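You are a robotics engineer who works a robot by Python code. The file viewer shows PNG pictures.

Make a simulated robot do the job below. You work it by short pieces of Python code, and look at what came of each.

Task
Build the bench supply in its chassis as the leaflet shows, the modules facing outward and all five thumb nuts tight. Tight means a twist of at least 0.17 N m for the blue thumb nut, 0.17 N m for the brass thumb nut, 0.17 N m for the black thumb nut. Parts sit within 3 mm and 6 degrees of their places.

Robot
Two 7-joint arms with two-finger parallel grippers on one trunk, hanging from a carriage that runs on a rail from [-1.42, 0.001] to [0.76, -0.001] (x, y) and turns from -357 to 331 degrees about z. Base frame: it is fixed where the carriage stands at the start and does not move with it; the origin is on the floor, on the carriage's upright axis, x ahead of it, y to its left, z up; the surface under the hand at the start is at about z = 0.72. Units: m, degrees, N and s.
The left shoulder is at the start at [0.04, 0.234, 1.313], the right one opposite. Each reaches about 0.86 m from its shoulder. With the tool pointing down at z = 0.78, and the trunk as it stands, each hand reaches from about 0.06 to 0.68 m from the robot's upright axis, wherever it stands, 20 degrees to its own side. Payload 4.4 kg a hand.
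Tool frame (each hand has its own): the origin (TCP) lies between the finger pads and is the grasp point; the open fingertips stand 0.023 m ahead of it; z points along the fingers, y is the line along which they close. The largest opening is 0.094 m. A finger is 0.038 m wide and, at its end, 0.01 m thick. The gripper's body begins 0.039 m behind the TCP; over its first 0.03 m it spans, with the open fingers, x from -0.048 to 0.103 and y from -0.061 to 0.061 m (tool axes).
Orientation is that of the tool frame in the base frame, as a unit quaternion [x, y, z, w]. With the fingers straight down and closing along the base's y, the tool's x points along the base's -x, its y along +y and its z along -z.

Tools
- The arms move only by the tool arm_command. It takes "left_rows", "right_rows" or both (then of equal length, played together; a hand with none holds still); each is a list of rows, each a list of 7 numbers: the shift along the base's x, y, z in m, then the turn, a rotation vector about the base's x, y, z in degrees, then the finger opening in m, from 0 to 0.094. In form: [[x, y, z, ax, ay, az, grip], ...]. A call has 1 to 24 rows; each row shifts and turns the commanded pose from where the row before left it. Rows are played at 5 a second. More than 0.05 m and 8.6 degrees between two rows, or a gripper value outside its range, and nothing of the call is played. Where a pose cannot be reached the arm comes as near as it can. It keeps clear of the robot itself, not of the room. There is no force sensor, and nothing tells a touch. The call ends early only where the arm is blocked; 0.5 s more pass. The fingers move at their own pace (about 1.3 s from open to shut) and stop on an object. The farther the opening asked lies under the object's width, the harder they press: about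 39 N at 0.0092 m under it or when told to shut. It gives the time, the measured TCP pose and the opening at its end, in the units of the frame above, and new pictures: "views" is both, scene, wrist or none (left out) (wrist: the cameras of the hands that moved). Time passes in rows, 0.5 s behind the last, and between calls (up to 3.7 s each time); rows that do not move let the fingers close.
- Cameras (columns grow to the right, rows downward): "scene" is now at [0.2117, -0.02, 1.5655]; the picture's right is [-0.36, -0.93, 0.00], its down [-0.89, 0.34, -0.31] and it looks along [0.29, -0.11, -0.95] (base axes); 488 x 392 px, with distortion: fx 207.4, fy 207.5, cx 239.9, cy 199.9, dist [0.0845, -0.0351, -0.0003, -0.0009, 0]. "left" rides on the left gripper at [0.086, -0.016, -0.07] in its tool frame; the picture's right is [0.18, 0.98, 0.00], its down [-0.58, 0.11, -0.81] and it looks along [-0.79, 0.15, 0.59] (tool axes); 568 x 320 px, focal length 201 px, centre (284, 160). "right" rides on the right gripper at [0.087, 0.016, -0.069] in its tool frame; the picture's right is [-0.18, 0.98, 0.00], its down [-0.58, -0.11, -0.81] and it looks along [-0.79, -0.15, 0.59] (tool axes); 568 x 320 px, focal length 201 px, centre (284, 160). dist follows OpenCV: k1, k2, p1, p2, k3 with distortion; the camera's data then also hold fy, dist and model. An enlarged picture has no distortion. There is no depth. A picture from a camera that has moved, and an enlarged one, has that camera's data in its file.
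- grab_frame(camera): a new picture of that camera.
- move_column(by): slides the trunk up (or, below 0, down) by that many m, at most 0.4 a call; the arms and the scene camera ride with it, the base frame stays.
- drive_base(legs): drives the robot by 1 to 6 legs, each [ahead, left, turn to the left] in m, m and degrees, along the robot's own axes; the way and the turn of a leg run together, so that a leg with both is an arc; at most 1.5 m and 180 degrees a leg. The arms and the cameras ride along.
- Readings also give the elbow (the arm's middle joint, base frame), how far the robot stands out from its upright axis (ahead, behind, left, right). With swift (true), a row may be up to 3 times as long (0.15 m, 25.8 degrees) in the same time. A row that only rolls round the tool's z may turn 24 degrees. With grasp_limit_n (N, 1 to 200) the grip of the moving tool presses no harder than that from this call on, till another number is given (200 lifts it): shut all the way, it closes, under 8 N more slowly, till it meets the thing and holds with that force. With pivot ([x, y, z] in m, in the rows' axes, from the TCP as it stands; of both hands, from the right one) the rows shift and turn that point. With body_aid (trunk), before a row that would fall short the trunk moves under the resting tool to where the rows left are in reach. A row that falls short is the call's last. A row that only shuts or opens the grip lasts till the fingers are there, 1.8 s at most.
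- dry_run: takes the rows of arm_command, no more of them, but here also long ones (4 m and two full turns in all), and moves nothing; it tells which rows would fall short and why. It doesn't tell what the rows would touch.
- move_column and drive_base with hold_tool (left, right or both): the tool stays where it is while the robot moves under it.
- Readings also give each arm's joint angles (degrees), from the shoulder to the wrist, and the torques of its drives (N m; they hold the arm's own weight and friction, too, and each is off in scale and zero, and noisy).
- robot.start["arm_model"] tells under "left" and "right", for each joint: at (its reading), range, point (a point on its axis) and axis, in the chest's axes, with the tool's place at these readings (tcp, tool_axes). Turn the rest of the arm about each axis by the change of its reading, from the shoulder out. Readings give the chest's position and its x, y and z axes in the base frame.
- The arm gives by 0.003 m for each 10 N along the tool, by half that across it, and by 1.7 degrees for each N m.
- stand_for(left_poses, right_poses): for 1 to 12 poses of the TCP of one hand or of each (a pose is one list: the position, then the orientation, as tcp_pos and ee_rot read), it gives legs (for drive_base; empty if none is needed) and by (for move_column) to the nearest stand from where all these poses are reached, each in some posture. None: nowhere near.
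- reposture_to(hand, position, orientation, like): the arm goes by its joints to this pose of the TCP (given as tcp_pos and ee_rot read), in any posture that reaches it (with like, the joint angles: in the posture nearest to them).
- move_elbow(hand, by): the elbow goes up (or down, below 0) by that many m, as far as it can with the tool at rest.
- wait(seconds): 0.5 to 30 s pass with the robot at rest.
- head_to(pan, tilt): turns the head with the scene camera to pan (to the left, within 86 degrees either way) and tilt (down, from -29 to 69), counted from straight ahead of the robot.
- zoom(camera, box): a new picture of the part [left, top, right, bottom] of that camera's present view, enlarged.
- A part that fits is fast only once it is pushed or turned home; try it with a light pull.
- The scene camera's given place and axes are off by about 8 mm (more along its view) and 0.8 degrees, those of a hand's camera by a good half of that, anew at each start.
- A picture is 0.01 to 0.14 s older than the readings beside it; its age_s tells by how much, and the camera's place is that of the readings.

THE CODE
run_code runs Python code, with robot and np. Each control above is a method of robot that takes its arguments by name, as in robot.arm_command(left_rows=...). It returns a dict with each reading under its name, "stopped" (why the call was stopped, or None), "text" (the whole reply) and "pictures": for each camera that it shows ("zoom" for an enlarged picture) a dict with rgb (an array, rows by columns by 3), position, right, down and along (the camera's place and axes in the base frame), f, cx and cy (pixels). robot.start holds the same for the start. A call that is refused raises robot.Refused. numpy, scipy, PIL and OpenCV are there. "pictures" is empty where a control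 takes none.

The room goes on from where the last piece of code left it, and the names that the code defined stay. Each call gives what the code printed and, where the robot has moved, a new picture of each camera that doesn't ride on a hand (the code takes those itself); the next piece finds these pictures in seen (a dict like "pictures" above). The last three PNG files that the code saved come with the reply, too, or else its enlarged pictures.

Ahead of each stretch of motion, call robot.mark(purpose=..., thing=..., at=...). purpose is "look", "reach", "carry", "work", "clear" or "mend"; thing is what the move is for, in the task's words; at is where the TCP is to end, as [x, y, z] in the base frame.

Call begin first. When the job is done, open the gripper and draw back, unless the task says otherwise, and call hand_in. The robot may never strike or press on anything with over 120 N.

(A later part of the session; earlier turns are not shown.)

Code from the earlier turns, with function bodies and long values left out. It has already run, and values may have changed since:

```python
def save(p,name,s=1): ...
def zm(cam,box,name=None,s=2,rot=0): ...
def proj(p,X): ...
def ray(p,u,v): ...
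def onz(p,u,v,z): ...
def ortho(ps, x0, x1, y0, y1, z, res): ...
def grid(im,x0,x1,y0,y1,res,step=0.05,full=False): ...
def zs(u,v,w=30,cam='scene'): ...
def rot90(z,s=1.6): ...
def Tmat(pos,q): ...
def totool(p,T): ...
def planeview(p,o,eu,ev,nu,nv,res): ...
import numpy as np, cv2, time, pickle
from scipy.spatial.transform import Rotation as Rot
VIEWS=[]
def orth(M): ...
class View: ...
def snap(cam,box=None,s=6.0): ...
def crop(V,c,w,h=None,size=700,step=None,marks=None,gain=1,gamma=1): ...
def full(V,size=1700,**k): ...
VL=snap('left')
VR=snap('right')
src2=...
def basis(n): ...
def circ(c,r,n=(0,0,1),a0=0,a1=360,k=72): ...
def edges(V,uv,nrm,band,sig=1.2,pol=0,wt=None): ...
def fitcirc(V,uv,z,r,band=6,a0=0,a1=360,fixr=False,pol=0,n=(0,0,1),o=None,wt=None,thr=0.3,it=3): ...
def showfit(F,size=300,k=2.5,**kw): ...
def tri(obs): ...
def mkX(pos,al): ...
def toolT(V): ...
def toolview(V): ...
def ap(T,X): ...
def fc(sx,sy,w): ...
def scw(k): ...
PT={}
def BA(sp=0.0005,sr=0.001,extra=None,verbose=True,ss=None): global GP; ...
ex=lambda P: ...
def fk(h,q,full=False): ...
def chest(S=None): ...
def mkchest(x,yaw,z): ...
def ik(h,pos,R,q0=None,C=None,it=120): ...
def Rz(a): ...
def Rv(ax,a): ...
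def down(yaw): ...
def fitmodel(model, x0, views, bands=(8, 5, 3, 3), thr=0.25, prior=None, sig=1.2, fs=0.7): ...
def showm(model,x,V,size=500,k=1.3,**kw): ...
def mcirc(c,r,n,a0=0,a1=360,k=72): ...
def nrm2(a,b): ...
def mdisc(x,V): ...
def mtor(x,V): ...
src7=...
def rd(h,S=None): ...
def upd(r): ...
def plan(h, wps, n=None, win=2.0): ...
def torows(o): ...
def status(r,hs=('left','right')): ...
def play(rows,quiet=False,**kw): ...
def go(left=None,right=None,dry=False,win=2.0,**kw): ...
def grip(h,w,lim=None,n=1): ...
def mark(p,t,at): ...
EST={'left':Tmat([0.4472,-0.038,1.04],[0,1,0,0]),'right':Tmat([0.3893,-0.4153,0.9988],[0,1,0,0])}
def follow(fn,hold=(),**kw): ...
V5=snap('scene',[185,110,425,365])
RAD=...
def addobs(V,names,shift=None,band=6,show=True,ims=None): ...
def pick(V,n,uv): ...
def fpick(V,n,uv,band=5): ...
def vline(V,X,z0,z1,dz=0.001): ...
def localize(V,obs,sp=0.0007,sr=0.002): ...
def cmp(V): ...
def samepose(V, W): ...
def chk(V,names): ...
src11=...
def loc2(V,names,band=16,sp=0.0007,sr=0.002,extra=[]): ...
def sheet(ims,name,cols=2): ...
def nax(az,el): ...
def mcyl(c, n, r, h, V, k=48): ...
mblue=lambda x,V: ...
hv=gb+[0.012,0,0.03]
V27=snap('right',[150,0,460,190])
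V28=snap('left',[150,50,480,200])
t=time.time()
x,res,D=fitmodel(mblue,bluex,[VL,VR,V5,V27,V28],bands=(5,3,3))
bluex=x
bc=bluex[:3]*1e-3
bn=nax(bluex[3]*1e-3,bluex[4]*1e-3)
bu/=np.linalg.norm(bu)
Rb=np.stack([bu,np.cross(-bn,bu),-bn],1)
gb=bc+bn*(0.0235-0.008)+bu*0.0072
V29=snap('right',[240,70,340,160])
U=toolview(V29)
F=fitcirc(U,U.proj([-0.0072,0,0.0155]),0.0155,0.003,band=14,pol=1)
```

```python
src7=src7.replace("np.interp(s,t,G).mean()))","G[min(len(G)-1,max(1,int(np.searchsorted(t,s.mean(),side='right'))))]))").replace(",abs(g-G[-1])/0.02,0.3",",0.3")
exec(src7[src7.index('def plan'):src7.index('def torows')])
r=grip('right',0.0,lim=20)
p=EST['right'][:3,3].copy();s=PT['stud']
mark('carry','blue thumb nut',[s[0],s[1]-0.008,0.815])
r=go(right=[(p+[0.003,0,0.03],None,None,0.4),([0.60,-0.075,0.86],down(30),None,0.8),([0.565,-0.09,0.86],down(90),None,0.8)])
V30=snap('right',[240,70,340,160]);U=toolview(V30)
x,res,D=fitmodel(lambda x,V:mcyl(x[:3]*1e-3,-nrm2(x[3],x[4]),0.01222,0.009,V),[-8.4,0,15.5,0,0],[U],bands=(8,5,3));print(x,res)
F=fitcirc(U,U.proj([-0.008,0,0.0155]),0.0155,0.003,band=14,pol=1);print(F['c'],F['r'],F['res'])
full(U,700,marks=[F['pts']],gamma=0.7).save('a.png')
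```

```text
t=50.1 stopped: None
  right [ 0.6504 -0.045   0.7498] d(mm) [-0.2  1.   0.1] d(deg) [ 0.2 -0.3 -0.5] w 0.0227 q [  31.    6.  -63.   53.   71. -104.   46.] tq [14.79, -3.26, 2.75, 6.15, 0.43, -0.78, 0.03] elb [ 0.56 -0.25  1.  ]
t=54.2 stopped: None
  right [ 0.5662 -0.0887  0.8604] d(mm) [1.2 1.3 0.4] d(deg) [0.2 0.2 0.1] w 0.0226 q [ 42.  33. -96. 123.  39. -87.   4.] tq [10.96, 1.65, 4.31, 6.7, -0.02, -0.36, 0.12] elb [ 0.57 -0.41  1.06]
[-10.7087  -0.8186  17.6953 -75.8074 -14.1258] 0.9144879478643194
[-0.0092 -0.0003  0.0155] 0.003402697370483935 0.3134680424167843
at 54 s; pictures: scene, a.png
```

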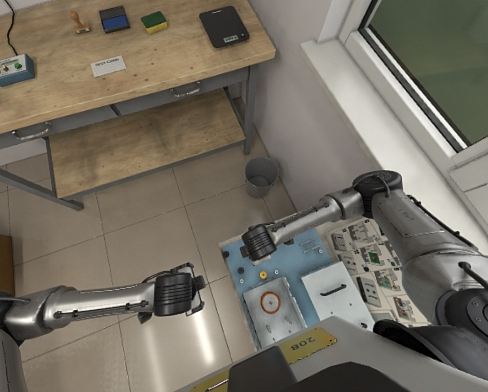

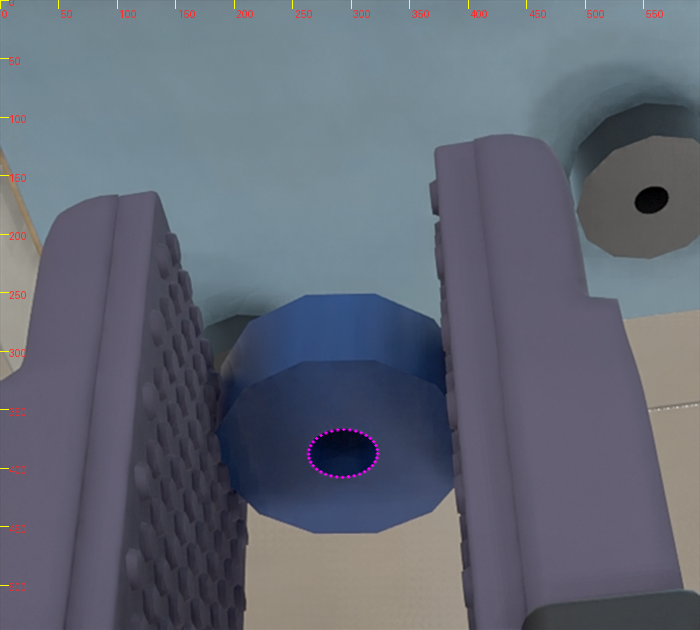

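```python
r=follow(robot.drive_base,legs=[[-0.175,0,0]])
EST['right'][:3,3]=(EST['right'][:3,3]+rd('right')[:3,3])/2
t=s-down(90)@np.array([-0.009,-0.0002,0])
r=go(right=[([t[0],t[1],0.84],down(90),None,0.4),([t[0],t[1],0.826],None,None,0.2)])
V31=snap('right',[150,20,460,170]);cmp(V31);V32=snap('left',[200,70,390,190]);cmp(V32)
loc2(V31,['brA','bkA','post2']);loc2(V32,['brA','spB','spC','post1'],band=8);cmp(V31);cmp(V32)
sheet([full(V31,1200),full(V32,800)],'a.png')
```

```text
t=56.0 stopped: None
  left [0.3549 0.1249 0.9304] d(mm) [ 1.1 -0.3 -0.3] d(deg) [-0.   0.  -0.1] w 0.094 q [  54.   38. -106.  139.   43.  -88.   16.] tq [9.05, 1.08, 4.1, 5.41, 0.03, -0.31, -0.26] elb [0.42 0.44 1.12]
  right [ 0.3882 -0.0895  0.8595] d(mm) [ 0.6 -0.8 -1.3] d(deg) [ 0.2  0.2 -0. ] w 0.0226 q [ 42.  33. -96. 123.  39. -87.   4.] tq [10.76, 2.02, 4.22, 6.93, -0.15, -0.31, 0.13] elb [ 0.39 -0.41  1.06]
  base [0.135, -0.0004, -0.2] [0.134, 0.0003, 1.3129]
t=57.3 stopped: None
  right [ 0.3885 -0.0927  0.8248] d(mm) [ 1.6 -0.9 -1.2] d(deg) [ 0.2  0.2 -0. ] w 0.0226 q [ 39.  33. -97. 118.  36. -82.   2.] tq [10.33, 2.62, 3.98, 6.84, -0.16, -0.19, 0.06] elb [ 0.38 -0.41  1.06]
view 32 right [ 0.3886 -0.0931  0.8253] -EST mm [ 1.7 -1.4 -0.7] deg [ 0.25  0.29 -0.11]
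view 33 left [0.3544 0.124  0.9301] -EST mm [ 0.5 -1.2 -0.5] deg [ 0.02  0.07 -0.12]
['brA', 'bkA', 'post2'] loc 32 [-0.33  0.89  0.32  1.34  0.13  1.81] res [-0.1  0.1  0.2 -0.   0.  -0. ]
['brA', 'spB', 'spC', 'post1'] loc 33 [ 0.23 -0.    0.01 -0.37 -0.34  1.18] res [ 0.1  0.1  0.2  0.1 -0.2 -0.1  0.   0. ]
view 32 right [ 0.3881 -0.0921  0.8257] -EST mm [ 1.2 -0.3 -0.3] deg [ 0.33  0.3  -0.01]
view 33 left [0.3547 0.124  0.9302] -EST mm [ 0.9 -1.2 -0.5] deg [-0.    0.05 -0.05]
at 57 s; pictures: scene, a.png
```

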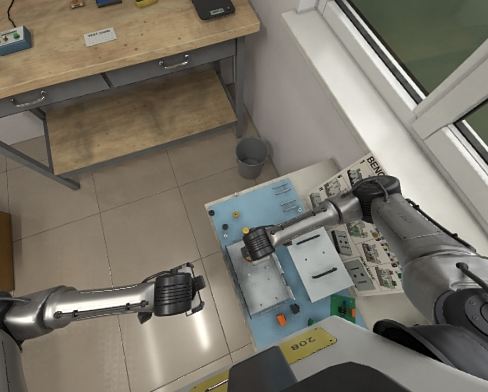

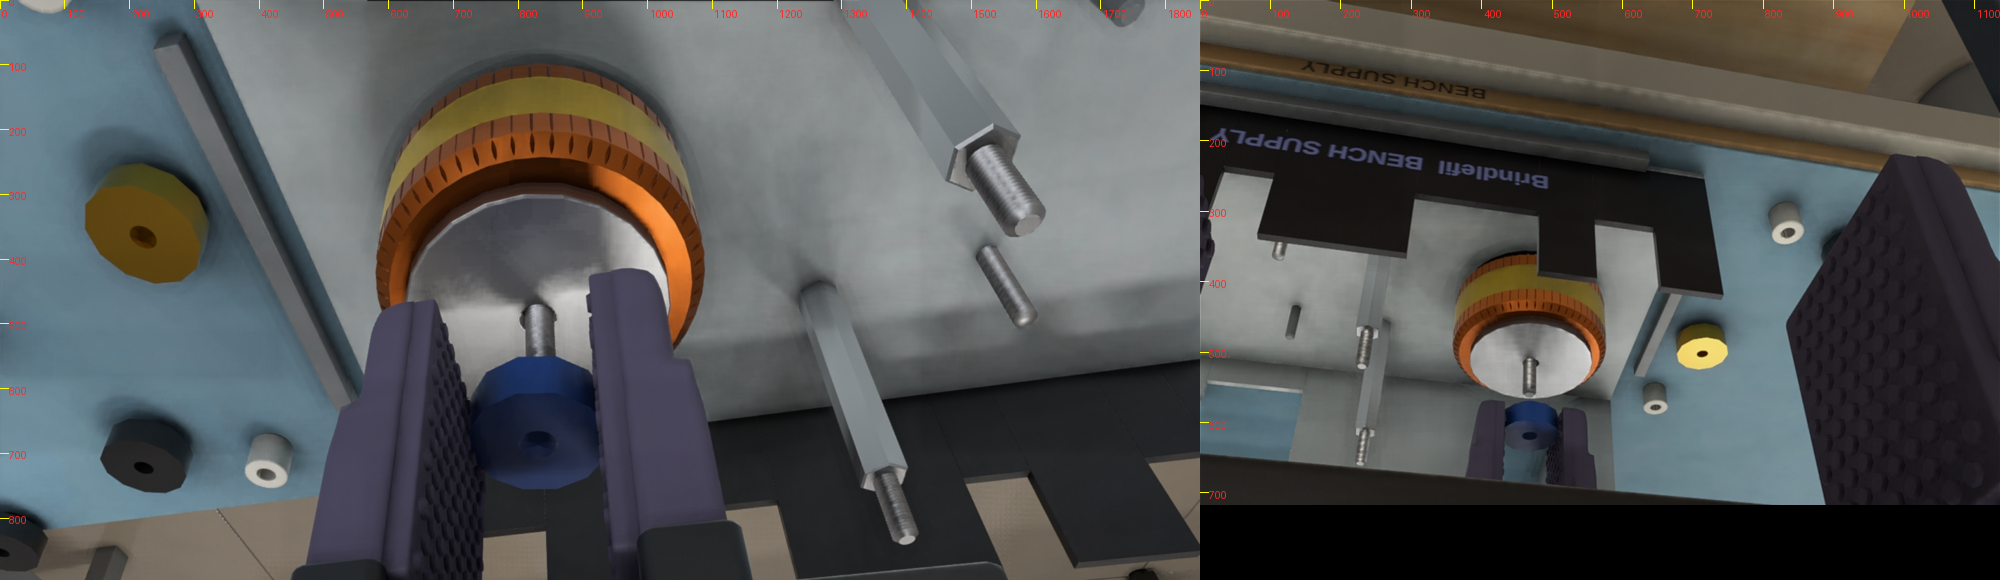

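```python
src12=r'''
def nutmodel(R=0.0125,h=0.009,rh=0.0033,mask=None):
    def m(x,V):
        c=x[:3]*1e-3;n=nrm2(x[3],x[4]);a,b=basis(n);an=x[5]*1e-3+np.arange(13)*np.pi/6;Q=c+R*(np.cos(an)[:,None]*a+np.sin(an)[:,None]*b);o=V.pose()[0];P=[];T=[];K=[]
        for i in range(12):
            t=Q[i+1]-Q[i];p=Q[i]+np.array([.25,.5,.75])[:,None]*t;t=t/np.linalg.norm(t);out=np.cross(t,n);vis=out@(o-p[1])/np.linalg.norm(o-p[1])
            P+=[p,p-h*n];T+=[np.tile(t,(3,1))]*2;K+=[np.ones(3,bool),np.full(3,vis>0.1)]
        p,t=mcirc(c,rh,n,k=24);P.append(p);T.append(t);K.append(np.ones(24,bool));P=np.vstack(P);K=np.concatenate(K)
        if mask is not None:K=K&mask(P,V)
        return P,np.vstack(T),K
    return m
def fingermask(T,w):
    Ti=np.linalg.inv(T)
    def mk(P,V):
        p=ap(Ti,P);o=ap(Ti,V.pose()[0]);ok=np.ones(len(P),bool)
        for s in np.linspace(0,0.5,40):
            q=p+s*(o-p);ok&=~((np.abs(q[:,0])<0.0195)&(np.abs(q[:,1])>w/2-0.0005)&(np.abs(q[:,1])<w/2+0.015)&(q[:,2]<0.024)&(q[:,2]>-0.045))
            ok&=~((np.abs(q[:,0])<0.029)&(np.abs(q[:,1])<0.055)&(q[:,2]<-0.041))
        return ok
    return mk
'''
exec(src12)
T=toolT(V31);X=ap(T,[-0.009,-0.0002,0.0155]);m=nutmodel(mask=fingermask(T,0.024))
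x,res,D=fitmodel(m,[*(X*1e3),0,0,262],[V31,V32],bands=(6,4,3,3),thr=0.15);print(x,res,ap(np.linalg.inv(T),x[:3]*1e-3),s)
sheet([showm(m,x,V,size=700,k=1.5,gamma=0.7) for V in(V31,V32)],'a.png')
```

```text
[388.0763 -84.388  811.733   33.8002 -15.0636 137.2538] 0.24409300242892235 [-0.0076 -0.      0.014 ] [ 0.3871 -0.0828  0.7921]
at 57 s; pictures: a.png
```

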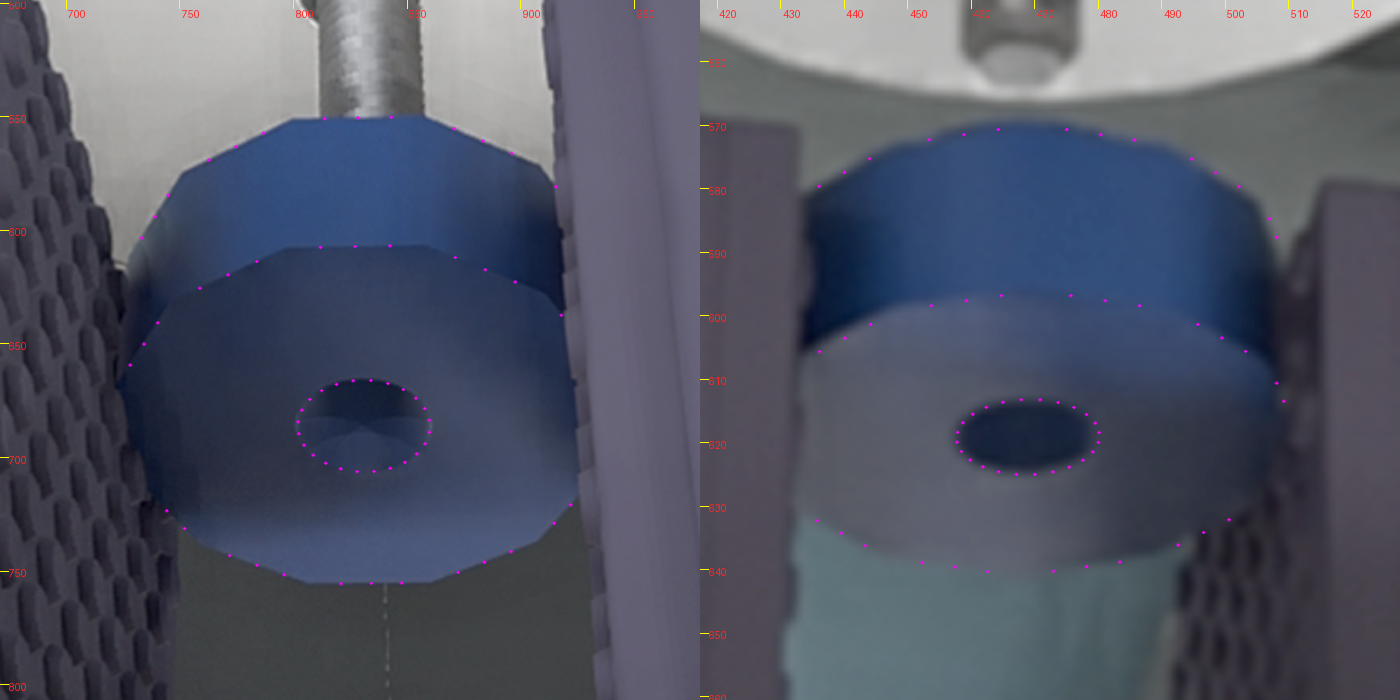

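```python
src13=r'''
def align(h,c,n,tgt):
    # tool pose that brings the held point c (axis n) to tgt, upright
    ax=np.cross(n,[0,0,1]);Rr=Rot.from_rotvec(ax).as_matrix();T=EST[h];return np.array(tgt)+Rr@(T[:3,3]-c),Rr@T[:3,:3]
def fitnut(h,Vh,views,inh,ph,R=0.0125,rh=0.0033,w=0.024,bands=(6,4,3,3),tilt=(0,0)):
    T=toolT(Vh);X=ap(T,inh);m=nutmodel(R=R,rh=rh,mask=fingermask(T,w))
    x,res,D=fitmodel(m,[*(X*1e3),*tilt,ph],views,bands=bands,thr=0.15);c=x[:3]*1e-3;ih=ap(np.linalg.inv(T),c)
    print('nut top',np.round(x[:3],2),'tilt deg',np.round(np.degrees(x[3:5]*1e-3),1),'phase',round(np.degrees(x[5]*1e-3),1),'res',round(res,2),'in hand',np.round(ih*1e3,2))
    return x,ih,[showm(m,x,V,size=500,k=2,gamma=0.7) for V in views]
'''
exec(src13)
EST['right']=toolT(V31);n=nrm2(x[3],x[4]);cb=x[:3]*1e-3-0.013*n;inh=ap(np.linalg.inv(T),x[:3]*1e-3)
p,R=align('right',cb,n,s+[0,0,0.0012])
r=go(right=[(p,R,None,0.1)])
V33=snap('right',[150,20,460,170]);V34=snap('left',[200,70,390,190]);samepose(V34,V32)
loc2(V33,['brA','bkA','post2']);loc2(V34,['brA','spB','spC','post1'],band=4,sp=0.0002,sr=0.0005);cmp(V33)
x,inh,ims=fitnut('right',V33,[V33,V34],inh,x[5]);print(s);sheet(ims,'a.png')
```

```text
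t=58.6 stopped: None
  right [ 0.3852 -0.0908  0.822 ] d(mm) [-1.5 -0.5  1.6] d(deg) [0.1 0.1 0. ] w 0.0226 q [ 39.  32. -98. 118.  33. -83.   3.] tq [10.8, 1.69, 4.09, 6.92, -0.08, -0.22, 0.05] elb [ 0.38 -0.41  1.05]
['brA', 'bkA', 'post2'] loc 34 [-0.73  0.47  0.62  0.98  0.56  0.95] res [-0.   0.   0.1  0.1  0.   0. ]
['brA', 'spB', 'spC', 'post1'] loc 35 [ 0.03 -0.01  0.02 -0.07 -0.04  0.07] res [ 0.   0.1  0.2  0.1 -0.2 -0.1  0.1  0. ]
view 34 right [ 0.3859 -0.0906  0.821 ] -EST mm [-0.8 -0.3  0.7] deg [ 0.03  0.1  -0.04]
nut top [386.33 -83.12 806.99] tilt deg [ 0.2 -0. ] phase 7.9 res 0.31 in hand [-7.57 -0.04 13.97]
[ 0.3871 -0.0828  0.7921]
at 59 s; pictures: scene, a.png
```

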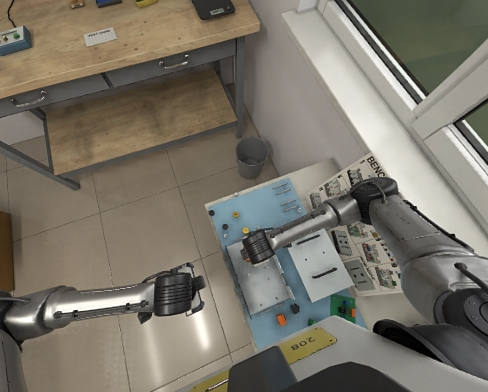

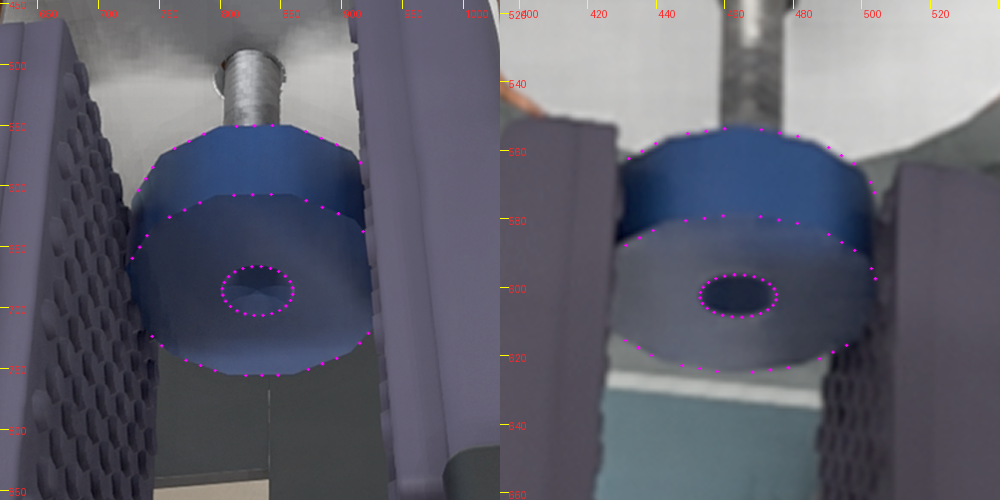

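```python
EST['right']=toolT(V33)
def nutcheck(inh,ph,lm=['brA','bkA','post2'],**k):
    A=snap('right',[150,20,460,170]);B=snap('left',[200,70,390,190]);samepose(B,V34)
    loc2(A,lm);loc2(B,['brA','spB','spC','post1'],band=4,sp=0.0002,sr=0.0005);cmp(A)
    x,ih,ims=fitnut('right',A,[A,B],inh,ph,**k);sheet(ims,'a.png');return A,B,x,ih
mark('work','blue thumb nut',EST['right'][:3,3]-[0,0,0.018])
r=play({'right':[[0.0006,0.0003,0,0,0,0,0],[0,0,-0.001,0,0,0,0],[0,0,-0.002,0,0,0,0],[0,0,-0.002,0,0,0,0]]})
A,B,x,inh=nutcheck(inh,x[5])
```

```text
t=59.7 stopped: None
  right [ 0.3876 -0.0899  0.8155] d(mm) [ 1.1  0.4 -0.5] d(deg) [ 0.1 -0.   0. ] w 0.0226 q [ 38.  32. -98. 117.  33. -83.   3.] tq [10.07, 1.23, 3.97, 6.62, -0.21, -0.25, 0.1] elb [ 0.38 -0.41  1.05]
['brA', 'bkA', 'post2'] loc 36 [-0.57  0.49  1.99  1.5  -0.19 -0.27] res [-0.1  0.1 -0.1 -0.   0.1  0.1]
['brA', 'spB', 'spC', 'post1'] loc 37 [-0.04  0.01 -0.02  0.02  0.07 -0.03] res [ 0.   0.   0.1  0.1 -0.2 -0.2 -0.  -0. ]
view 36 right [ 0.3871 -0.0898  0.8162] -EST mm [0.6 0.5 0.1] deg [0.13 0.08 0.  ]
nut top [387.5  -82.17 802.01] tilt deg [ 0.3 -0.2] phase 7.8 res 0.27 in hand [-7.7  -0.07 14.1 ]
at 60 s; pictures: scene, a.png
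```

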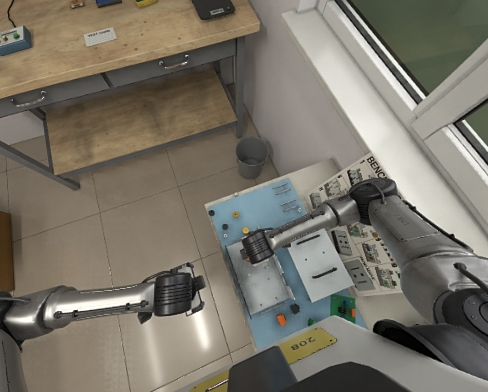

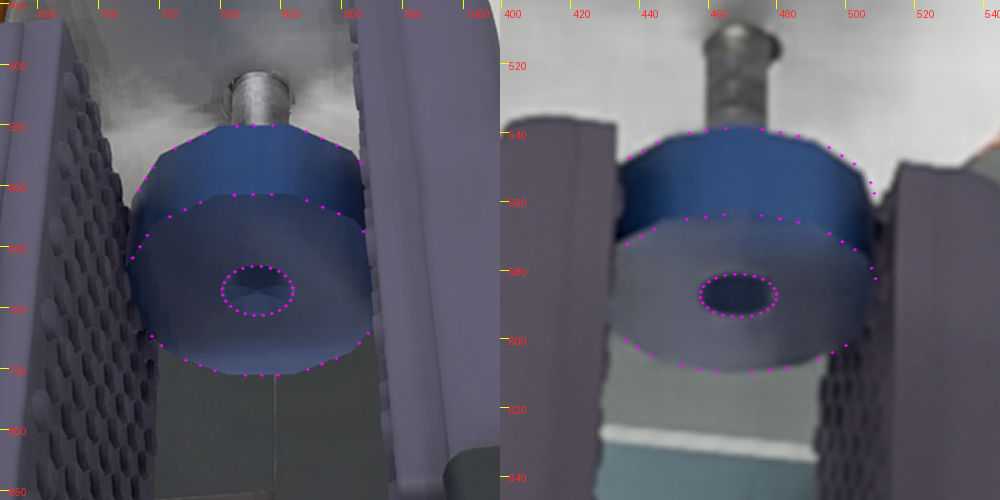

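```python
r=play({'right':[[-0.0002,-0.0004,-0.001,0,0,0,0],[0,0,-0.0015,0,0,0,0],[0,0,-0.0015,0,0,0,0]]})
A,B,x,inh=nutcheck(inh,x[5])
```

```text
t=60.6 stopped: None
  right [ 0.3871 -0.09    0.8119] d(mm) [ 0.8  0.7 -0.1] d(deg) [ 0.1 -0.   0. ] w 0.0226 q [ 38.  32. -98. 116.  33. -82.   2.] tq [10.25, 1.9, 3.81, 6.72, -0.14, -0.21, 0.06] elb [ 0.38 -0.41  1.05]
['brA', 'bkA', 'post2'] loc 38 [-0.98  0.39  0.24  0.07  1.81 -0.38] res [ 0.1 -0.  -0.1 -0.1  0.   0.1]
['brA', 'spB', 'spC', 'post1'] loc 39 [-0.03  0.03 -0.04  0.09  0.07 -0.  ] res [ 0.   0.1  0.2  0.  -0.2 -0.2 -0.1 -0.1]
view 38 right [ 0.3867 -0.0908  0.8119] -EST mm [ 0.4 -0.1 -0.1] deg [0.12 0.1  0.05]
nut top [387.07 -83.12 797.68] tilt deg [ 0.2 -0.2] phase 7.9 res 0.25 in hand [-7.75 -0.04 14.17]
at 61 s; pictures: scene, a.png
```

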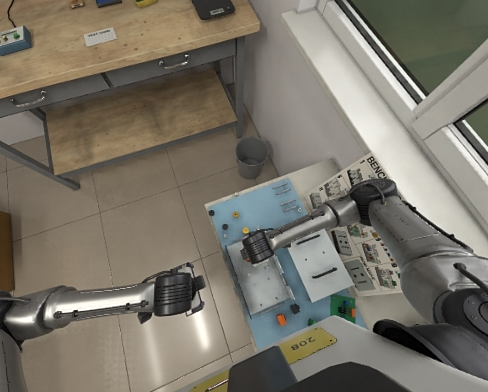

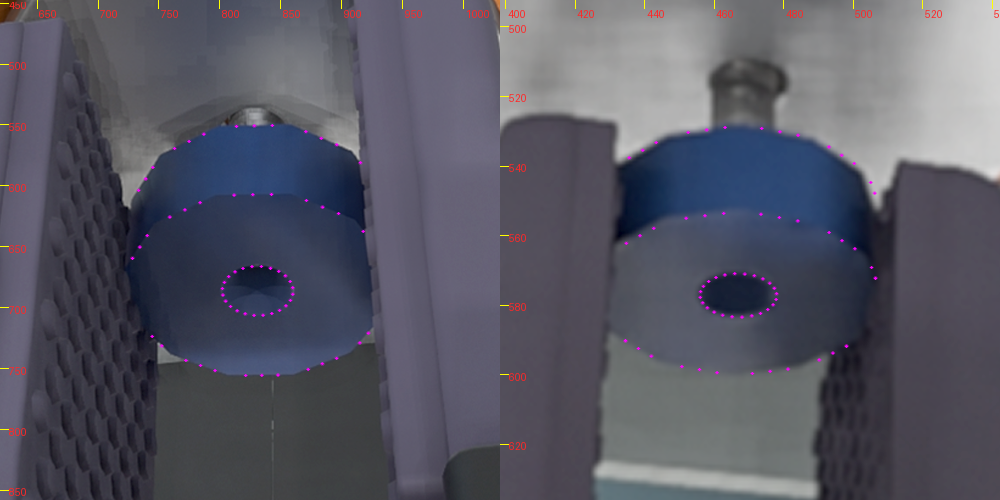

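```python
r=play({'right':[[0,0,-0.001,0,0,0,0],[0,0,-0.0015,0,0,0,0],[0,0,-0.0015,0,0,0,0]]})
A,B,x,inh=nutcheck(inh,x[5])
```

```text
t=61.6 stopped: None
  right [ 0.3873 -0.09    0.8088] d(mm) [1.  0.7 0.8] d(deg) [ 0.1 -0.   0. ] w 0.0226 q [ 38.  32. -98. 116.  32. -82.   2.] tq [10.87, 1.4, 3.74, 6.75, -0.08, -0.34, 0.09] elb [ 0.38 -0.41  1.05]
['brA', 'bkA', 'post2'] loc 40 [ 0.12 -0.27 -0.   -0.32  0.01 -0.04] res [-0.1 -0.1  0.1  0.1 -0.   0. ]
['brA', 'spB', 'spC', 'post1'] loc 41 [-0.02  0.03 -0.03  0.06  0.01  0.01] res [ 0.1  0.1  0.2  0.1 -0.1 -0.1 -0.1 -0.1]
view 40 right [ 0.3866 -0.0905  0.8078] -EST mm [ 0.3  0.2 -0.2] deg [ 0.01 -0.02 -0.03]
nut top [387.01 -83.07 793.76] tilt deg [0.2 0. ] phase 7.7 res 0.23 in hand [-7.55 -0.01 13.99]
at 62 s; pictures: scene, a.png
```

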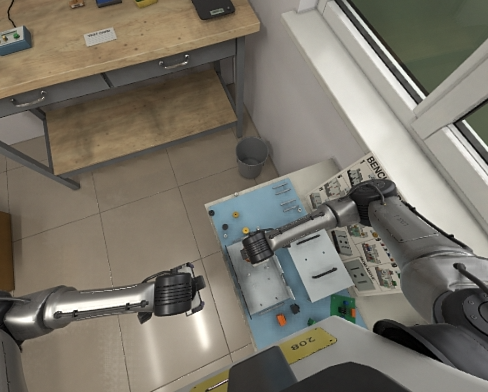

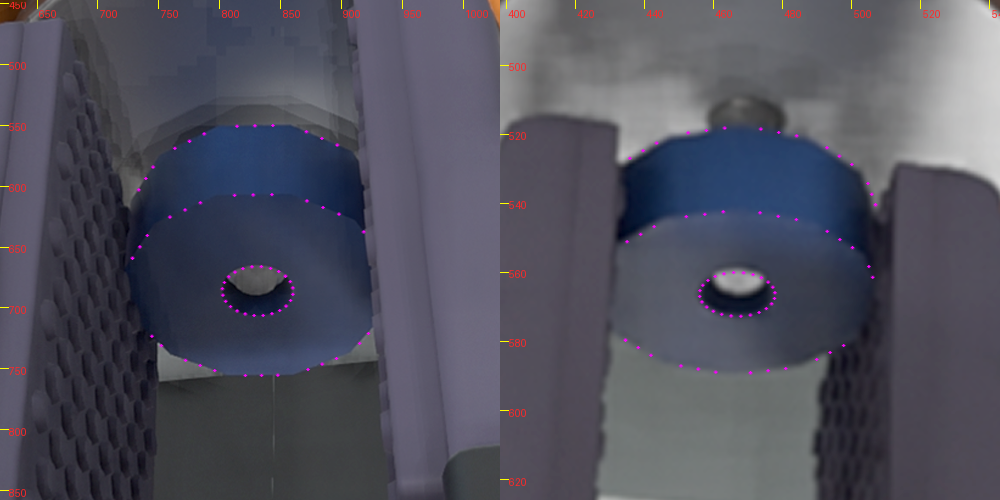

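```python
r=play({'right':[[0,0.0001,-0.001,0,0,0,0],[0,0,-0.0015,0,0,0,0],[0,0,-0.0015,0,0,0,0]]})
A,B,x,inh=nutcheck(inh,x[5])
```

```text
t=62.4 stopped: None
  right [ 0.3871 -0.0901  0.8064] d(mm) [0.8 0.5 2.4] d(deg) [ 0.1 -0.   0. ] w 0.0226 q [ 38.  32. -98. 116.  32. -81.   2.] tq [8.49, 2.07, 2.85, 5.57, -0.09, 0.09, 0.05] elb [ 0.38 -0.41  1.05]
['brA', 'bkA', 'post2'] loc 42 [-0.08  1.19  1.27  1.09  0.79  0.89] res [-0.3 -0.1  0.4  0.1  0.   0.1]
['brA', 'spB', 'spC', 'post1'] loc 43 [ 0.12 -0.11  0.1  -0.4  -0.31  0.1 ] res [ 0.   0.4  0.2  0.3 -0.2  0.3  0.4 -0.2]
view 42 right [ 0.387  -0.0905  0.8061] -EST mm [0.7 0.  2.1] deg [ 0.11  0.09 -0.07]
nut top [387.37 -82.94 791.89] tilt deg [ 0.1 -0.3] phase 7.8 res 0.34 in hand [-7.68 -0.03 14.16]
at 62 s; pictures: scene, a.png
```

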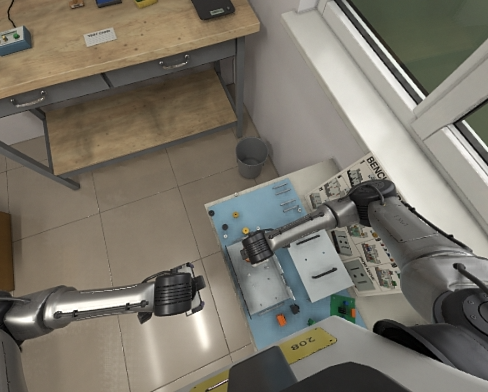

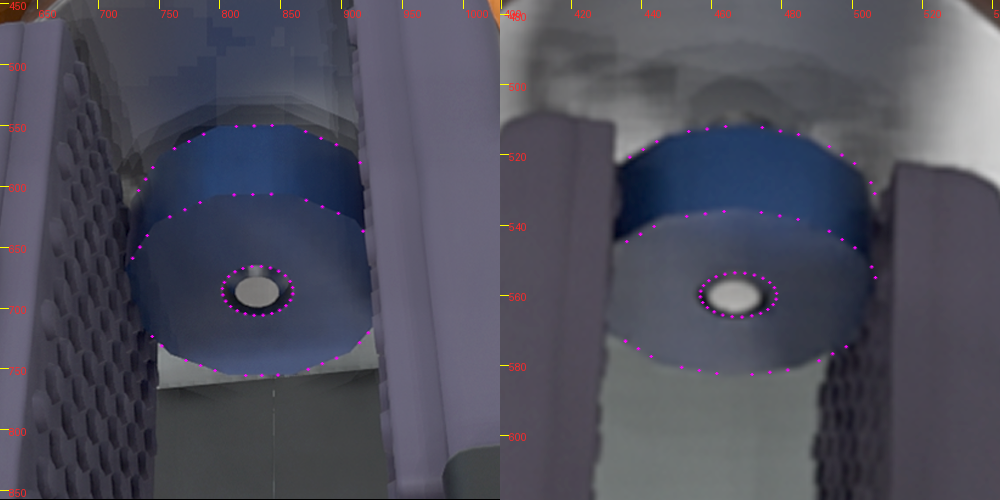

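```python
src14=r'''
def arcrows(h,c,ang,dz,g,step=8.4,ease=True):
    n=int(np.ceil(abs(ang)/step))+(1 if ease else 0);w=np.ones(n)
    if ease:w[0]=w[-1]=0.5
    w/=w.sum();d=EST[h][:3,3]-np.array(c);d[2]=0;rows=[]
    for k in w:
        d2=Rz(ang*k)@d;rows.append([float(d2[0]-d[0]),float(d2[1]-d[1]),float(dz*k),0,0,float(ang*k),float(g)]);d=d2
    return rows
'''
exec(src14)
cn=ap(EST['right'],inh);print(cn)
mark('work','blue thumb nut',[s[0],s[1],0.805])
r=play({'right':arcrows('right',cn,-150,-0.0004,0.0)})
A=snap('right',[150,20,460,170]);B=snap('left',[200,70,390,190]);samepose(B,V34);cmp(A)
sheet([full(A,1200),full(B,800)],'a.png')
```

```text
[ 0.3867 -0.083   0.7898]
t=66.7 stopped: None
  right [ 0.3845 -0.0758  0.8055] d(mm) [1.2 0.4 1.9] d(deg) [ 0.2 -0.   0.2] w 0.0226 q [  3.  22. -55. 114.  16. -98. 118.] tq [4.62, 0.88, 1.42, 7.24, -0.12, -0.22, 0.07] elb [ 0.21 -0.35  0.96]
view 44 right [ 0.3843 -0.0765  0.8037] -EST mm [ 1.  -0.3  0. ] deg [0.28 0.07 0.23]
at 67 s; pictures: scene, a.png
```

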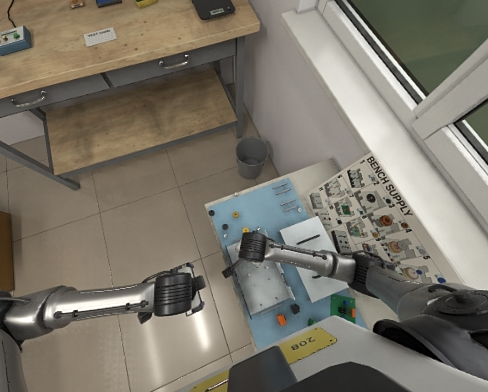

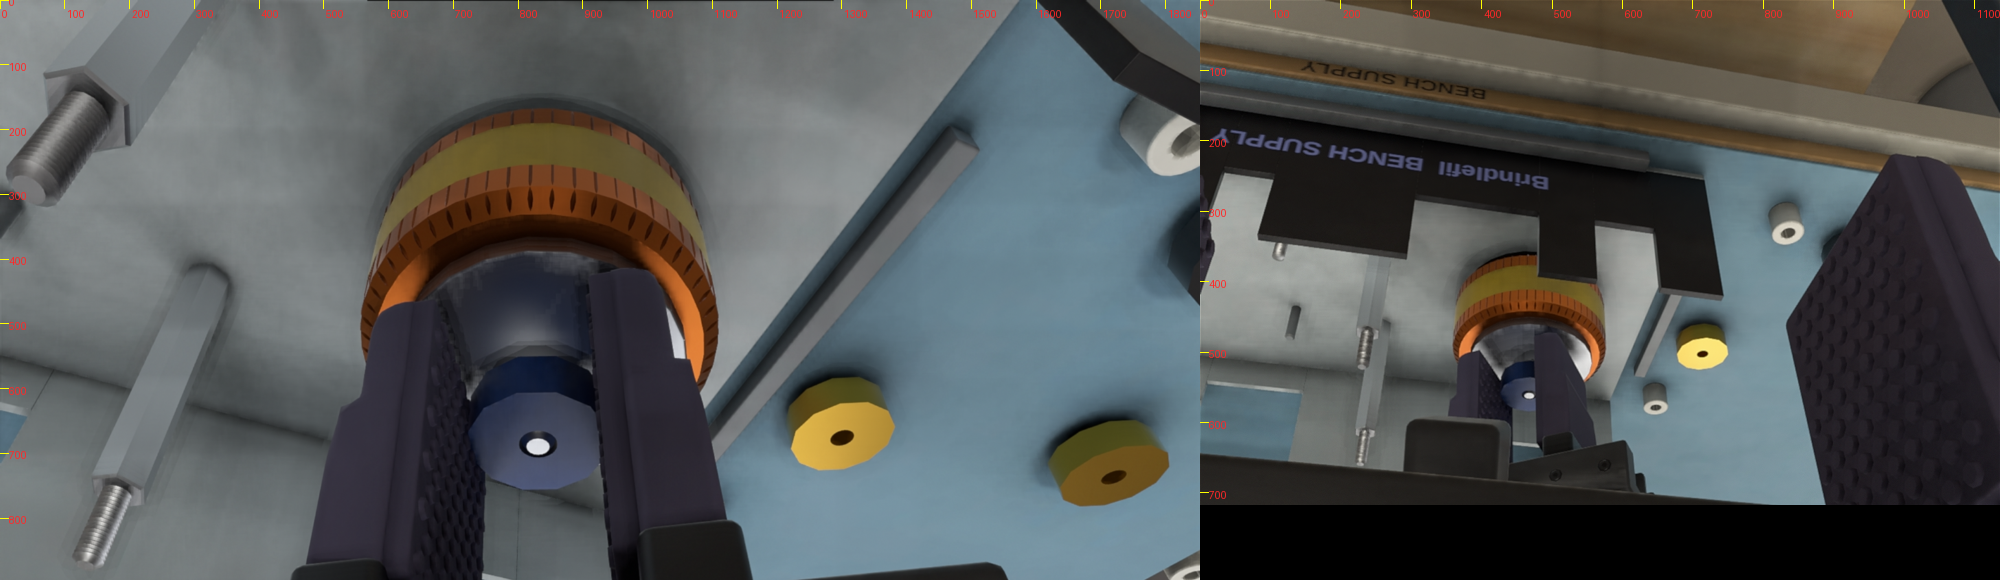

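```python
RAD['stud']=(0.00195,0)
loc2(A,['brA','brB','post1','post2','stud']);loc2(B,['brA','spB','spC','post1'],band=4,sp=0.0002,sr=0.0005);cmp(A)
x,inh,ims=fitnut('right',A,[A,B],inh,x[5]-2618+2618);sheet(ims,'a.png')
for W in(A,VIEWS[32],VIEWS[40]):
    for n,uv in W.obs: pick(W,n,uv)
BA(extra=ex,verbose=1,sp=0.0007,sr=0.002)
```

```text
['brA', 'brB', 'post1', 'post2', 'stud'] loc 44 [-1.38 -0.94  1.49  6.13 -5.84  1.78] res [-0.4  1.9 -1.7 -0.6 -3.7  0.2  4.2 -3.3  3.3  2.3]
['brA', 'spB', 'spC', 'post1'] loc 45 [-0.04  0.03 -0.1   0.15  0.07 -0.1 ] res [-0.1  0.2  0.   0.1 -0.3 -0.1  0.2 -0.4]
view 44 right [ 0.3835 -0.077   0.8048] -EST mm [ 0.1 -0.7  1.2] deg [ 0.63 -0.27  0.34]
nut top [386.91 -83.12 790.94] tilt deg [-0.3 -0.3] phase 7.6 res 0.33 in hand [-7.27  0.12 13.74]
cost 155.5 dof 195 px 0.35 tool 0.8
scene [-2.22 -2.31 -8.18  3.34  4.46 -0.94] [2.01 2.13 1.5  2.71 2.59 1.81]
left [ 2.25  4.8  -0.16 11.04  6.23  1.98] [0.15 0.45 0.57 1.21 1.01 0.57]
right [-2.96  6.   -9.75 -2.29  7.42 -2.45] [0.14 0.45 0.6  1.14 1.   0.59]
G [ 0.0185  0.0011  0.0233  0.0271 -0.0486  0.0215  0.0391]
steel [ 0.6017 -0.3825  0.7305] [0.5 0.5 0.8] 3
rubber [ 0.5897 -0.3112  0.7433] [0.4 0.4 0.7] 6
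spD [ 0.6397 -0.1188  0.7313] [0.4 0.3 0.6] 7
brB [ 0.5516 -0.0837  0.7445] [0.3 0.3 0.6] 9
brA [ 0.4755 -0.0977  0.7445] [0.3 0.3 0.6] 11
bkA [ 0.5196 -0.0256  0.7446] [0.3 0.3 0.6] 9
bkB [0.5946 0.0065 0.7446] [0.3 0.3 0.6] 7
spC [ 0.4844 -0.0146  0.7436] [0.3 0.3 0.6] 7
spB [ 0.4665 -0.1479  0.7435] [0.3 0.3 0.6] 7
spA [ 0.4746 -0.3384  0.7435] [0.4 0.4 0.6] 3
stud [ 0.3871 -0.0828  0.7917] [0.3 0.3 0.6] 5
post2 [ 0.3193 -0.1161  0.8142] [0.3 0.3 0.6] 9
post1 [ 0.3195 -0.0459  0.8138] [0.3 0.3 0.6] 6
s2 [ 0.279  -0.1107  0.7535] [0.4 0.5 0.7] 3
s1 [ 0.2794 -0.0506  0.7609] [0.3 0.3 0.6] 5
s4 [ 0.2111 -0.1108  0.7605] [0.4 0.4 0.7] 3
s3 [ 0.2109 -0.0509  0.7537] [0.4 0.3 0.6] 5
at 67 s; pictures: a.png
```

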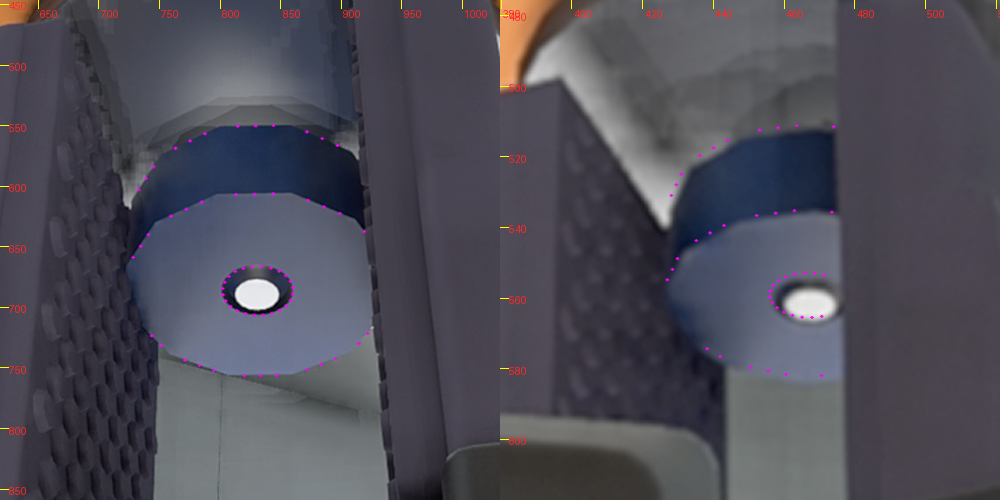

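```python
sheet([crop(A,uv,110,size=380,marks=[uv,A.proj(circ(PT[n],RAD[n][0],k=30))]) for n,uv in A.obs],'a.png',5)
for n,uv in A.obs:print(n,A.proj(PT[n])-uv)
```

```text
brA [0.1179 0.771 ]
brB [-0.2237 -0.2546]
post1 [-0.8976  0.2828]
post2 [ 0.7558 -1.7717]
stud [0.6699 0.3711]
at 67 s; pictures: a.png
```

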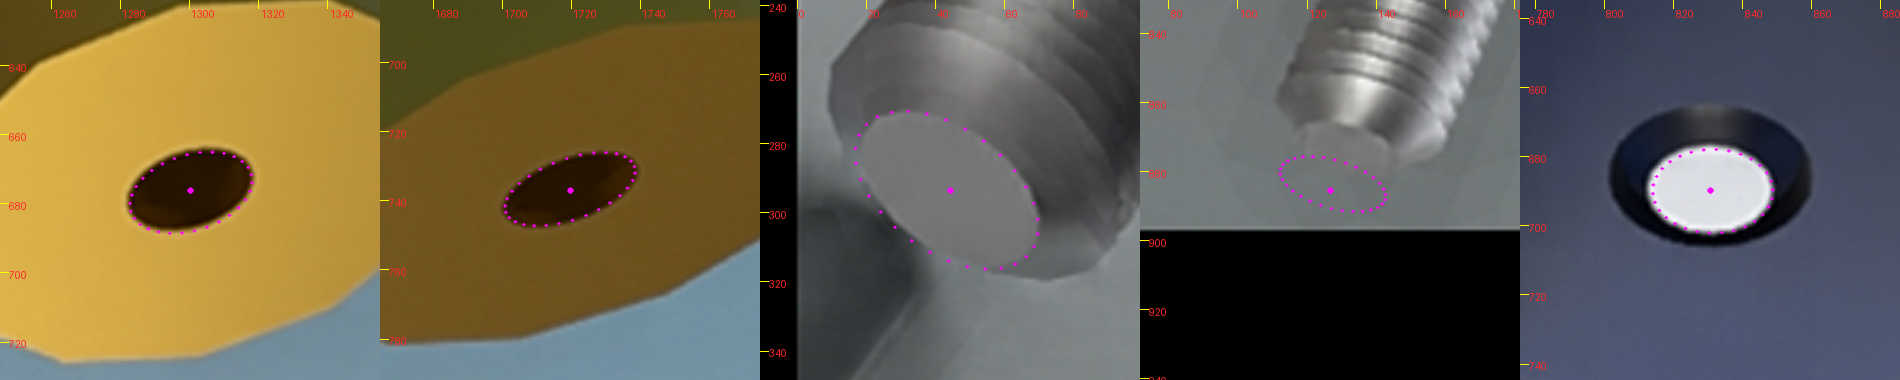

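```python
pick(A,'post2',(131,873));BA(extra=ex,verbose=1,sp=0.0007,sr=0.002)
src2=src2.replace("return dict(uv=V.proj(c),","return dict(m=np.median(m),uv=V.proj(c),");exec(src2)
src11=src11.replace("+(1-len(F['e'])/90)*0.5","+(1-len(F['e'])/90)*0.5+(1 if F['m']<0.8 else 0)");exec(src11)
V34.dp=None;V34.p0=V32.p0.copy();V34.R0=V32.R0.copy();loc2(V34,['brA','spB','spC','post1'],band=4)
samepose(B,V34);loc2(B,['brA','spB','spC','post1'],band=4,sp=0.0002,sr=0.0005)
x,inh,ims=fitnut('right',A,[A,B],inh,x[5]);cmp(A);s=PT['stud']
```

```text
cost 108.9 dof 195 px 0.24 tool 0.76
scene [-1.76 -1.32 -8.36  4.51  3.99 -0.31] [2.   2.12 1.5  2.7  2.59 1.81]
left [ 2.16  4.82 -0.3  11.31  6.62  2.25] [0.15 0.45 0.57 1.2  1.01 0.57]
right [-2.82  5.94 -9.93 -3.22  6.51 -2.58] [0.14 0.45 0.6  1.12 0.99 0.59]
G [ 0.0185  0.0012  0.0233  0.0268 -0.0486  0.0216  0.0394]
steel [ 0.6018 -0.3827  0.7306] [0.5 0.5 0.8] 3
rubber [ 0.5897 -0.3113  0.7434] [0.4 0.4 0.7] 6
spD [ 0.6397 -0.1189  0.7315] [0.4 0.3 0.6] 7
brB [ 0.5516 -0.0837  0.7446] [0.3 0.3 0.6] 9
brA [ 0.4756 -0.0978  0.7446] [0.3 0.3 0.6] 11
bkA [ 0.5197 -0.0257  0.7447] [0.3 0.3 0.6] 9
bkB [0.5948 0.0064 0.7448] [0.3 0.3 0.6] 7
spC [ 0.4845 -0.0147  0.7437] [0.3 0.3 0.6] 7
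spB [ 0.4665 -0.148   0.7436] [0.3 0.3 0.6] 7
spA [ 0.4746 -0.3385  0.7436] [0.4 0.4 0.6] 3
stud [ 0.3872 -0.083   0.7918] [0.3 0.3 0.6] 5
post2 [ 0.3191 -0.1159  0.8138] [0.3 0.3 0.6] 9
post1 [ 0.3192 -0.0459  0.8139] [0.3 0.3 0.6] 6
s2 [ 0.279  -0.1107  0.7533] [0.4 0.5 0.7] 3
s1 [ 0.2794 -0.0505  0.7608] [0.3 0.3 0.6] 5
s4 [ 0.211  -0.1106  0.7603] [0.4 0.4 0.7] 3
s3 [ 0.2109 -0.0508  0.7535] [0.4 0.3 0.6] 5
['brA', 'spB', 'spC', 'post1'] loc 35 [ 0.46 -0.12 -0.18 -0.36 -0.22  1.31] res [-0.   0.   0.1  0.2 -0.2 -0.2  0.3  0. ]
['brA', 'spB', 'spC', 'post1'] loc 45 [-0.04  0.03 -0.12  0.15  0.09 -0.1 ] res [-0.1  0.1 -0.   0.2 -0.3 -0.2  0.3 -0.4]
nut top [387.27 -83.1  791.18] tilt deg [0.  0.3] phase 7.6 res 0.15 in hand [-7.55 -0.02 13.91]
view 44 right [ 0.3839 -0.0765  0.8052] -EST mm [ 0.6 -0.3  1.6] deg [0.23 0.06 0.29]
at 67 s; pictures: none, as the robot has not moved
```

```python
src15=r'''
def yawof(h):
    x=EST[h][:3,0];return np.degrees(np.arctan2(-x[1],-x[0]))
def rollrows(h,ang,g,dz=0,step=23.5):
    n=int(np.ceil(abs(ang)/step))+1;w=np.ones(n);w[0]=w[-1]=0.5;w/=w.sum();z=-EST[h][:3,2]
    return [[0.,0.,float(dz*k),*map(float,z*ang*k),float(g)] for k in w]
'''
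exec(src15)
EST['right'][:3,3]=[0.3835,-0.0762,0.8038];print(yawof('right'))
mark('work','blue thumb nut',[s[0],s[1],0.806])
r=grip('right',0.033)
r=go(right=[([s[0],s[1],0.8062],down(-45),None,0.8)],win=1.0)
r=robot.dry_run(right_rows=[[0,0,0,0,0,20,0.033]]*15);print(r['text'])
try:r=play({'right':rollrows('right',270,0.033)})
except robot.Refused as e:print(e)
```

```text
-60.050097818771064
t=67.6 stopped: None
  right [ 0.3848 -0.0765  0.8029] d(mm) [ 1.3 -0.3 -0.9] d(deg) [-0.2  0.2  0.2] w 0.0326 q [  3.  21. -55. 114.  16. -98. 118.] tq [5.49, -0.07, 1.28, 8.69, -0.06, -0.27, 0.06] elb [ 0.21 -0.35  0.96]
t=68.6 stopped: None
  right [ 0.3878 -0.0819  0.8061] d(mm) [ 0.6  1.1 -0.1] d(deg) [-0.1  0.4  0.1] w 0.0326 q [  6.  24. -58. 114.  18. -96. 107.] tq [5.74, 0.96, 1.85, 8.03, 0.03, -0.3, 0.08] elb [ 0.23 -0.37  0.97]
every row is in reach
t=71.7 stopped: None
  right [ 0.3873 -0.0816  0.8058] d(mm) [ 0.1  1.4 -0.4] d(deg) [0.1 0.  0.4] w 0.0326 q [  63.   21. -128.  115.   42.  -64. -111.] tq [13.86, 0.57, 4.41, 5.69, 0.01, -0.33, 0.13] elb [ 0.49 -0.35  1.13]
at 72 s; pictures: scene
```

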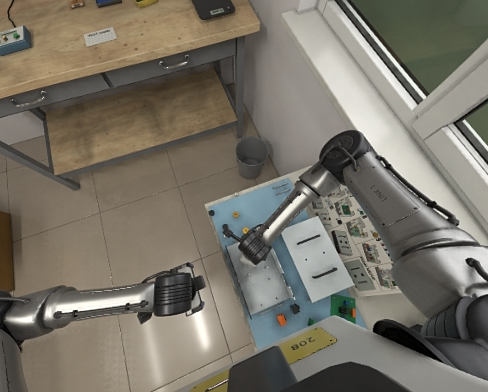

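```python
src16=r'''
def nutin(h,inh,ph=None,R=0.0125,rh=0.0033,w=0.032,zsig=0.3,name='a.png'):
    V=snap(h,[240,70,340,160] if h=='right' else [228,70,328,160]);U=toolview(V);mk=fingermask(np.eye(4),w)
    m=nutmodel(R=R,h=-0.009,rh=rh,mask=mk);best=None
    def mm(x,V):
        P,T,K=m(x,V);K=K.copy();k=K[:72].reshape(12,2,3);o=V.pose()[0];c=x[:3]*1e-3
        mid=P[:72].reshape(12,2,3,3)[:,0,1];out=mid-c;vis=((o-mid)*out).sum(1)/np.linalg.norm(o-mid,axis=1)/R>0.1
        k[:,1,:]=vis[:,None]&mk(P[:72].reshape(12,2,3,3)[:,1].reshape(-1,3),V).reshape(12,3);K[:72]=k.ravel();return P,T,K
    for p0 in([0,175,350] if ph is None else [ph]):
        x,res,D=fitmodel(mm,[*(np.array(inh)*1e3),0,0,p0],[U],bands=(14,8,5,3),thr=0.15,prior=lambda x:[(x[2]-inh[2]*1e3)/zsig,x[3]/5,x[4]/5])
        if best is None or res<best[1]:best=(x,res)
    x,res=best;print('in hand',np.round(x[:3],2),'phase',round(np.degrees(x[5]*1e-3)%30,1),'res',round(res,2))
    return x,U,showm(mm,x,U,size=500,k=1.6,gamma=0.7)
'''
exec(src16)
x,U,im=nutin('right',[0,0,0.015]);im.save('a.png')
F=fitcirc(U,U.proj(x[:3]*1e-3),x[2]*1e-3-0.0006,0.00195,band=5);print(F['c'],F['r'],F['res'])
```

```text
in hand [ 0.01  1.45 14.08] phase 7.9 res 0.22
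[0.     0.0014 0.0135] 0.0020198013425804635 0.04877352465124431
at 72 s; pictures: a.png
```

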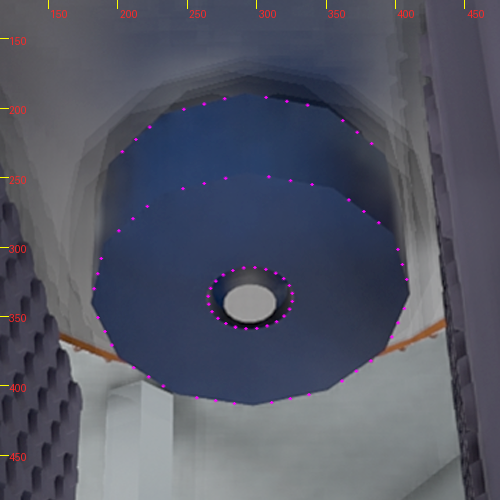

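```python
r=play({'right':[[0.0006,-0.0007,0,0,0,0,0.033],[0,0,0,0,0,0,0.0]]},grasp_limit_n=20)
r=play({'right':rollrows('right',-330,0.0,dz=-0.0008)})
x,U,im=nutin('right',[0,0,0.0143],w=0.024);im.save('a.png')
def studh(U,x,r=0.00195):
    # height of the stud tip over the nut's top, from the parallax along the nut's axis
    best=None
    for d in np.arange(-0.001,0.006,0.001):
        F=fitcirc(U,U.proj(x[:3]*1e-3-[0,0,d]),x[2]*1e-3-d,r,band=5,pol=0);sc=F['res']+abs(F['r']-r)/r*3+(1 if F['m']<0.8 else 0)
        if best is None or sc<best[0]:best=(sc,F)
    F=best[1];X=U.onp(F['uv'],x[:3]*1e-3,[1,0,0]);print('tip over nut top %.2f mm'%(x[2]-X[2]*1e3),'dy %.2f'%(X[1]*1e3-x[1]),round(best[0],2));return F
F=studh(U,x)
```

```text
t=72.9 stopped: None
  right [ 0.3875 -0.0824  0.8047] d(mm) [-0.3  1.3 -1.5] d(deg) [0.1 0.  0.3] w 0.024 q [  63.   21. -128.  115.   42.  -64. -111.] tq [13.63, 0.15, 4.3, 5.23, -0.15, -0.25, 0.07] elb [ 0.48 -0.35  1.13]
t=76.5 stopped: None
  right [ 0.3874 -0.082   0.8047] d(mm) [-0.4  1.7 -0.7] d(deg) [ 0.1 -0.1  0. ] w 0.024 q [ -12.    9.  -35.  114.    0. -100.  141.] tq [1.92, -1.43, -0.23, 8.07, -0.19, -0.32, 0.14] elb [ 0.12 -0.28  0.95]
in hand [ 0.3   0.12 14.11] phase 7.2 res 0.19
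tip over nut top 1.47 mm dy -0.01 0.15
at 76 s; pictures: scene, a.png
```

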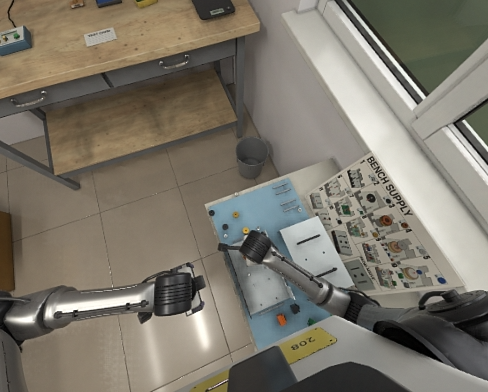

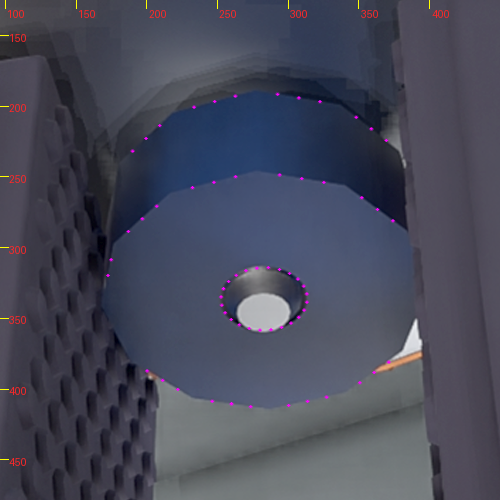

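```python
def stroke(h,back,fwd,wo=0.033,dz=-0.001,lim=20,dz0=0):
    if back:play({h:[[0,0,0,0,0,0,wo]]+rollrows(h,back,wo,dz=dz0)},quiet=True)
    return play({h:[[0,0,0,0,0,0,0.0]]+rollrows(h,-fwd,0.0,dz=dz)},grasp_limit_n=lim)
r=stroke('right',360,360)
x,U,im=nutin('right',[0,0,0.0141],w=0.024);im.save('a.png');F=studh(U,x)
```

```text
t=85.7 stopped: None
  right [ 0.3879 -0.0826  0.8035] d(mm) [ 0.1  1.1 -0.9] d(deg) [ 0.4  0.  -0.1] w 0.0236 q [-16.   3. -28. 114.  -5. -99. 132.] tq [0.22, -1.93, -0.67, 7.21, -0.47, -0.48, 0.12] elb [ 0.1  -0.24  0.95]
in hand [ 0.34  0.08 13.87] phase 6.4 res 0.16
tip over nut top 2.50 mm dy -0.00 0.08
at 86 s; pictures: scene, a.png
```

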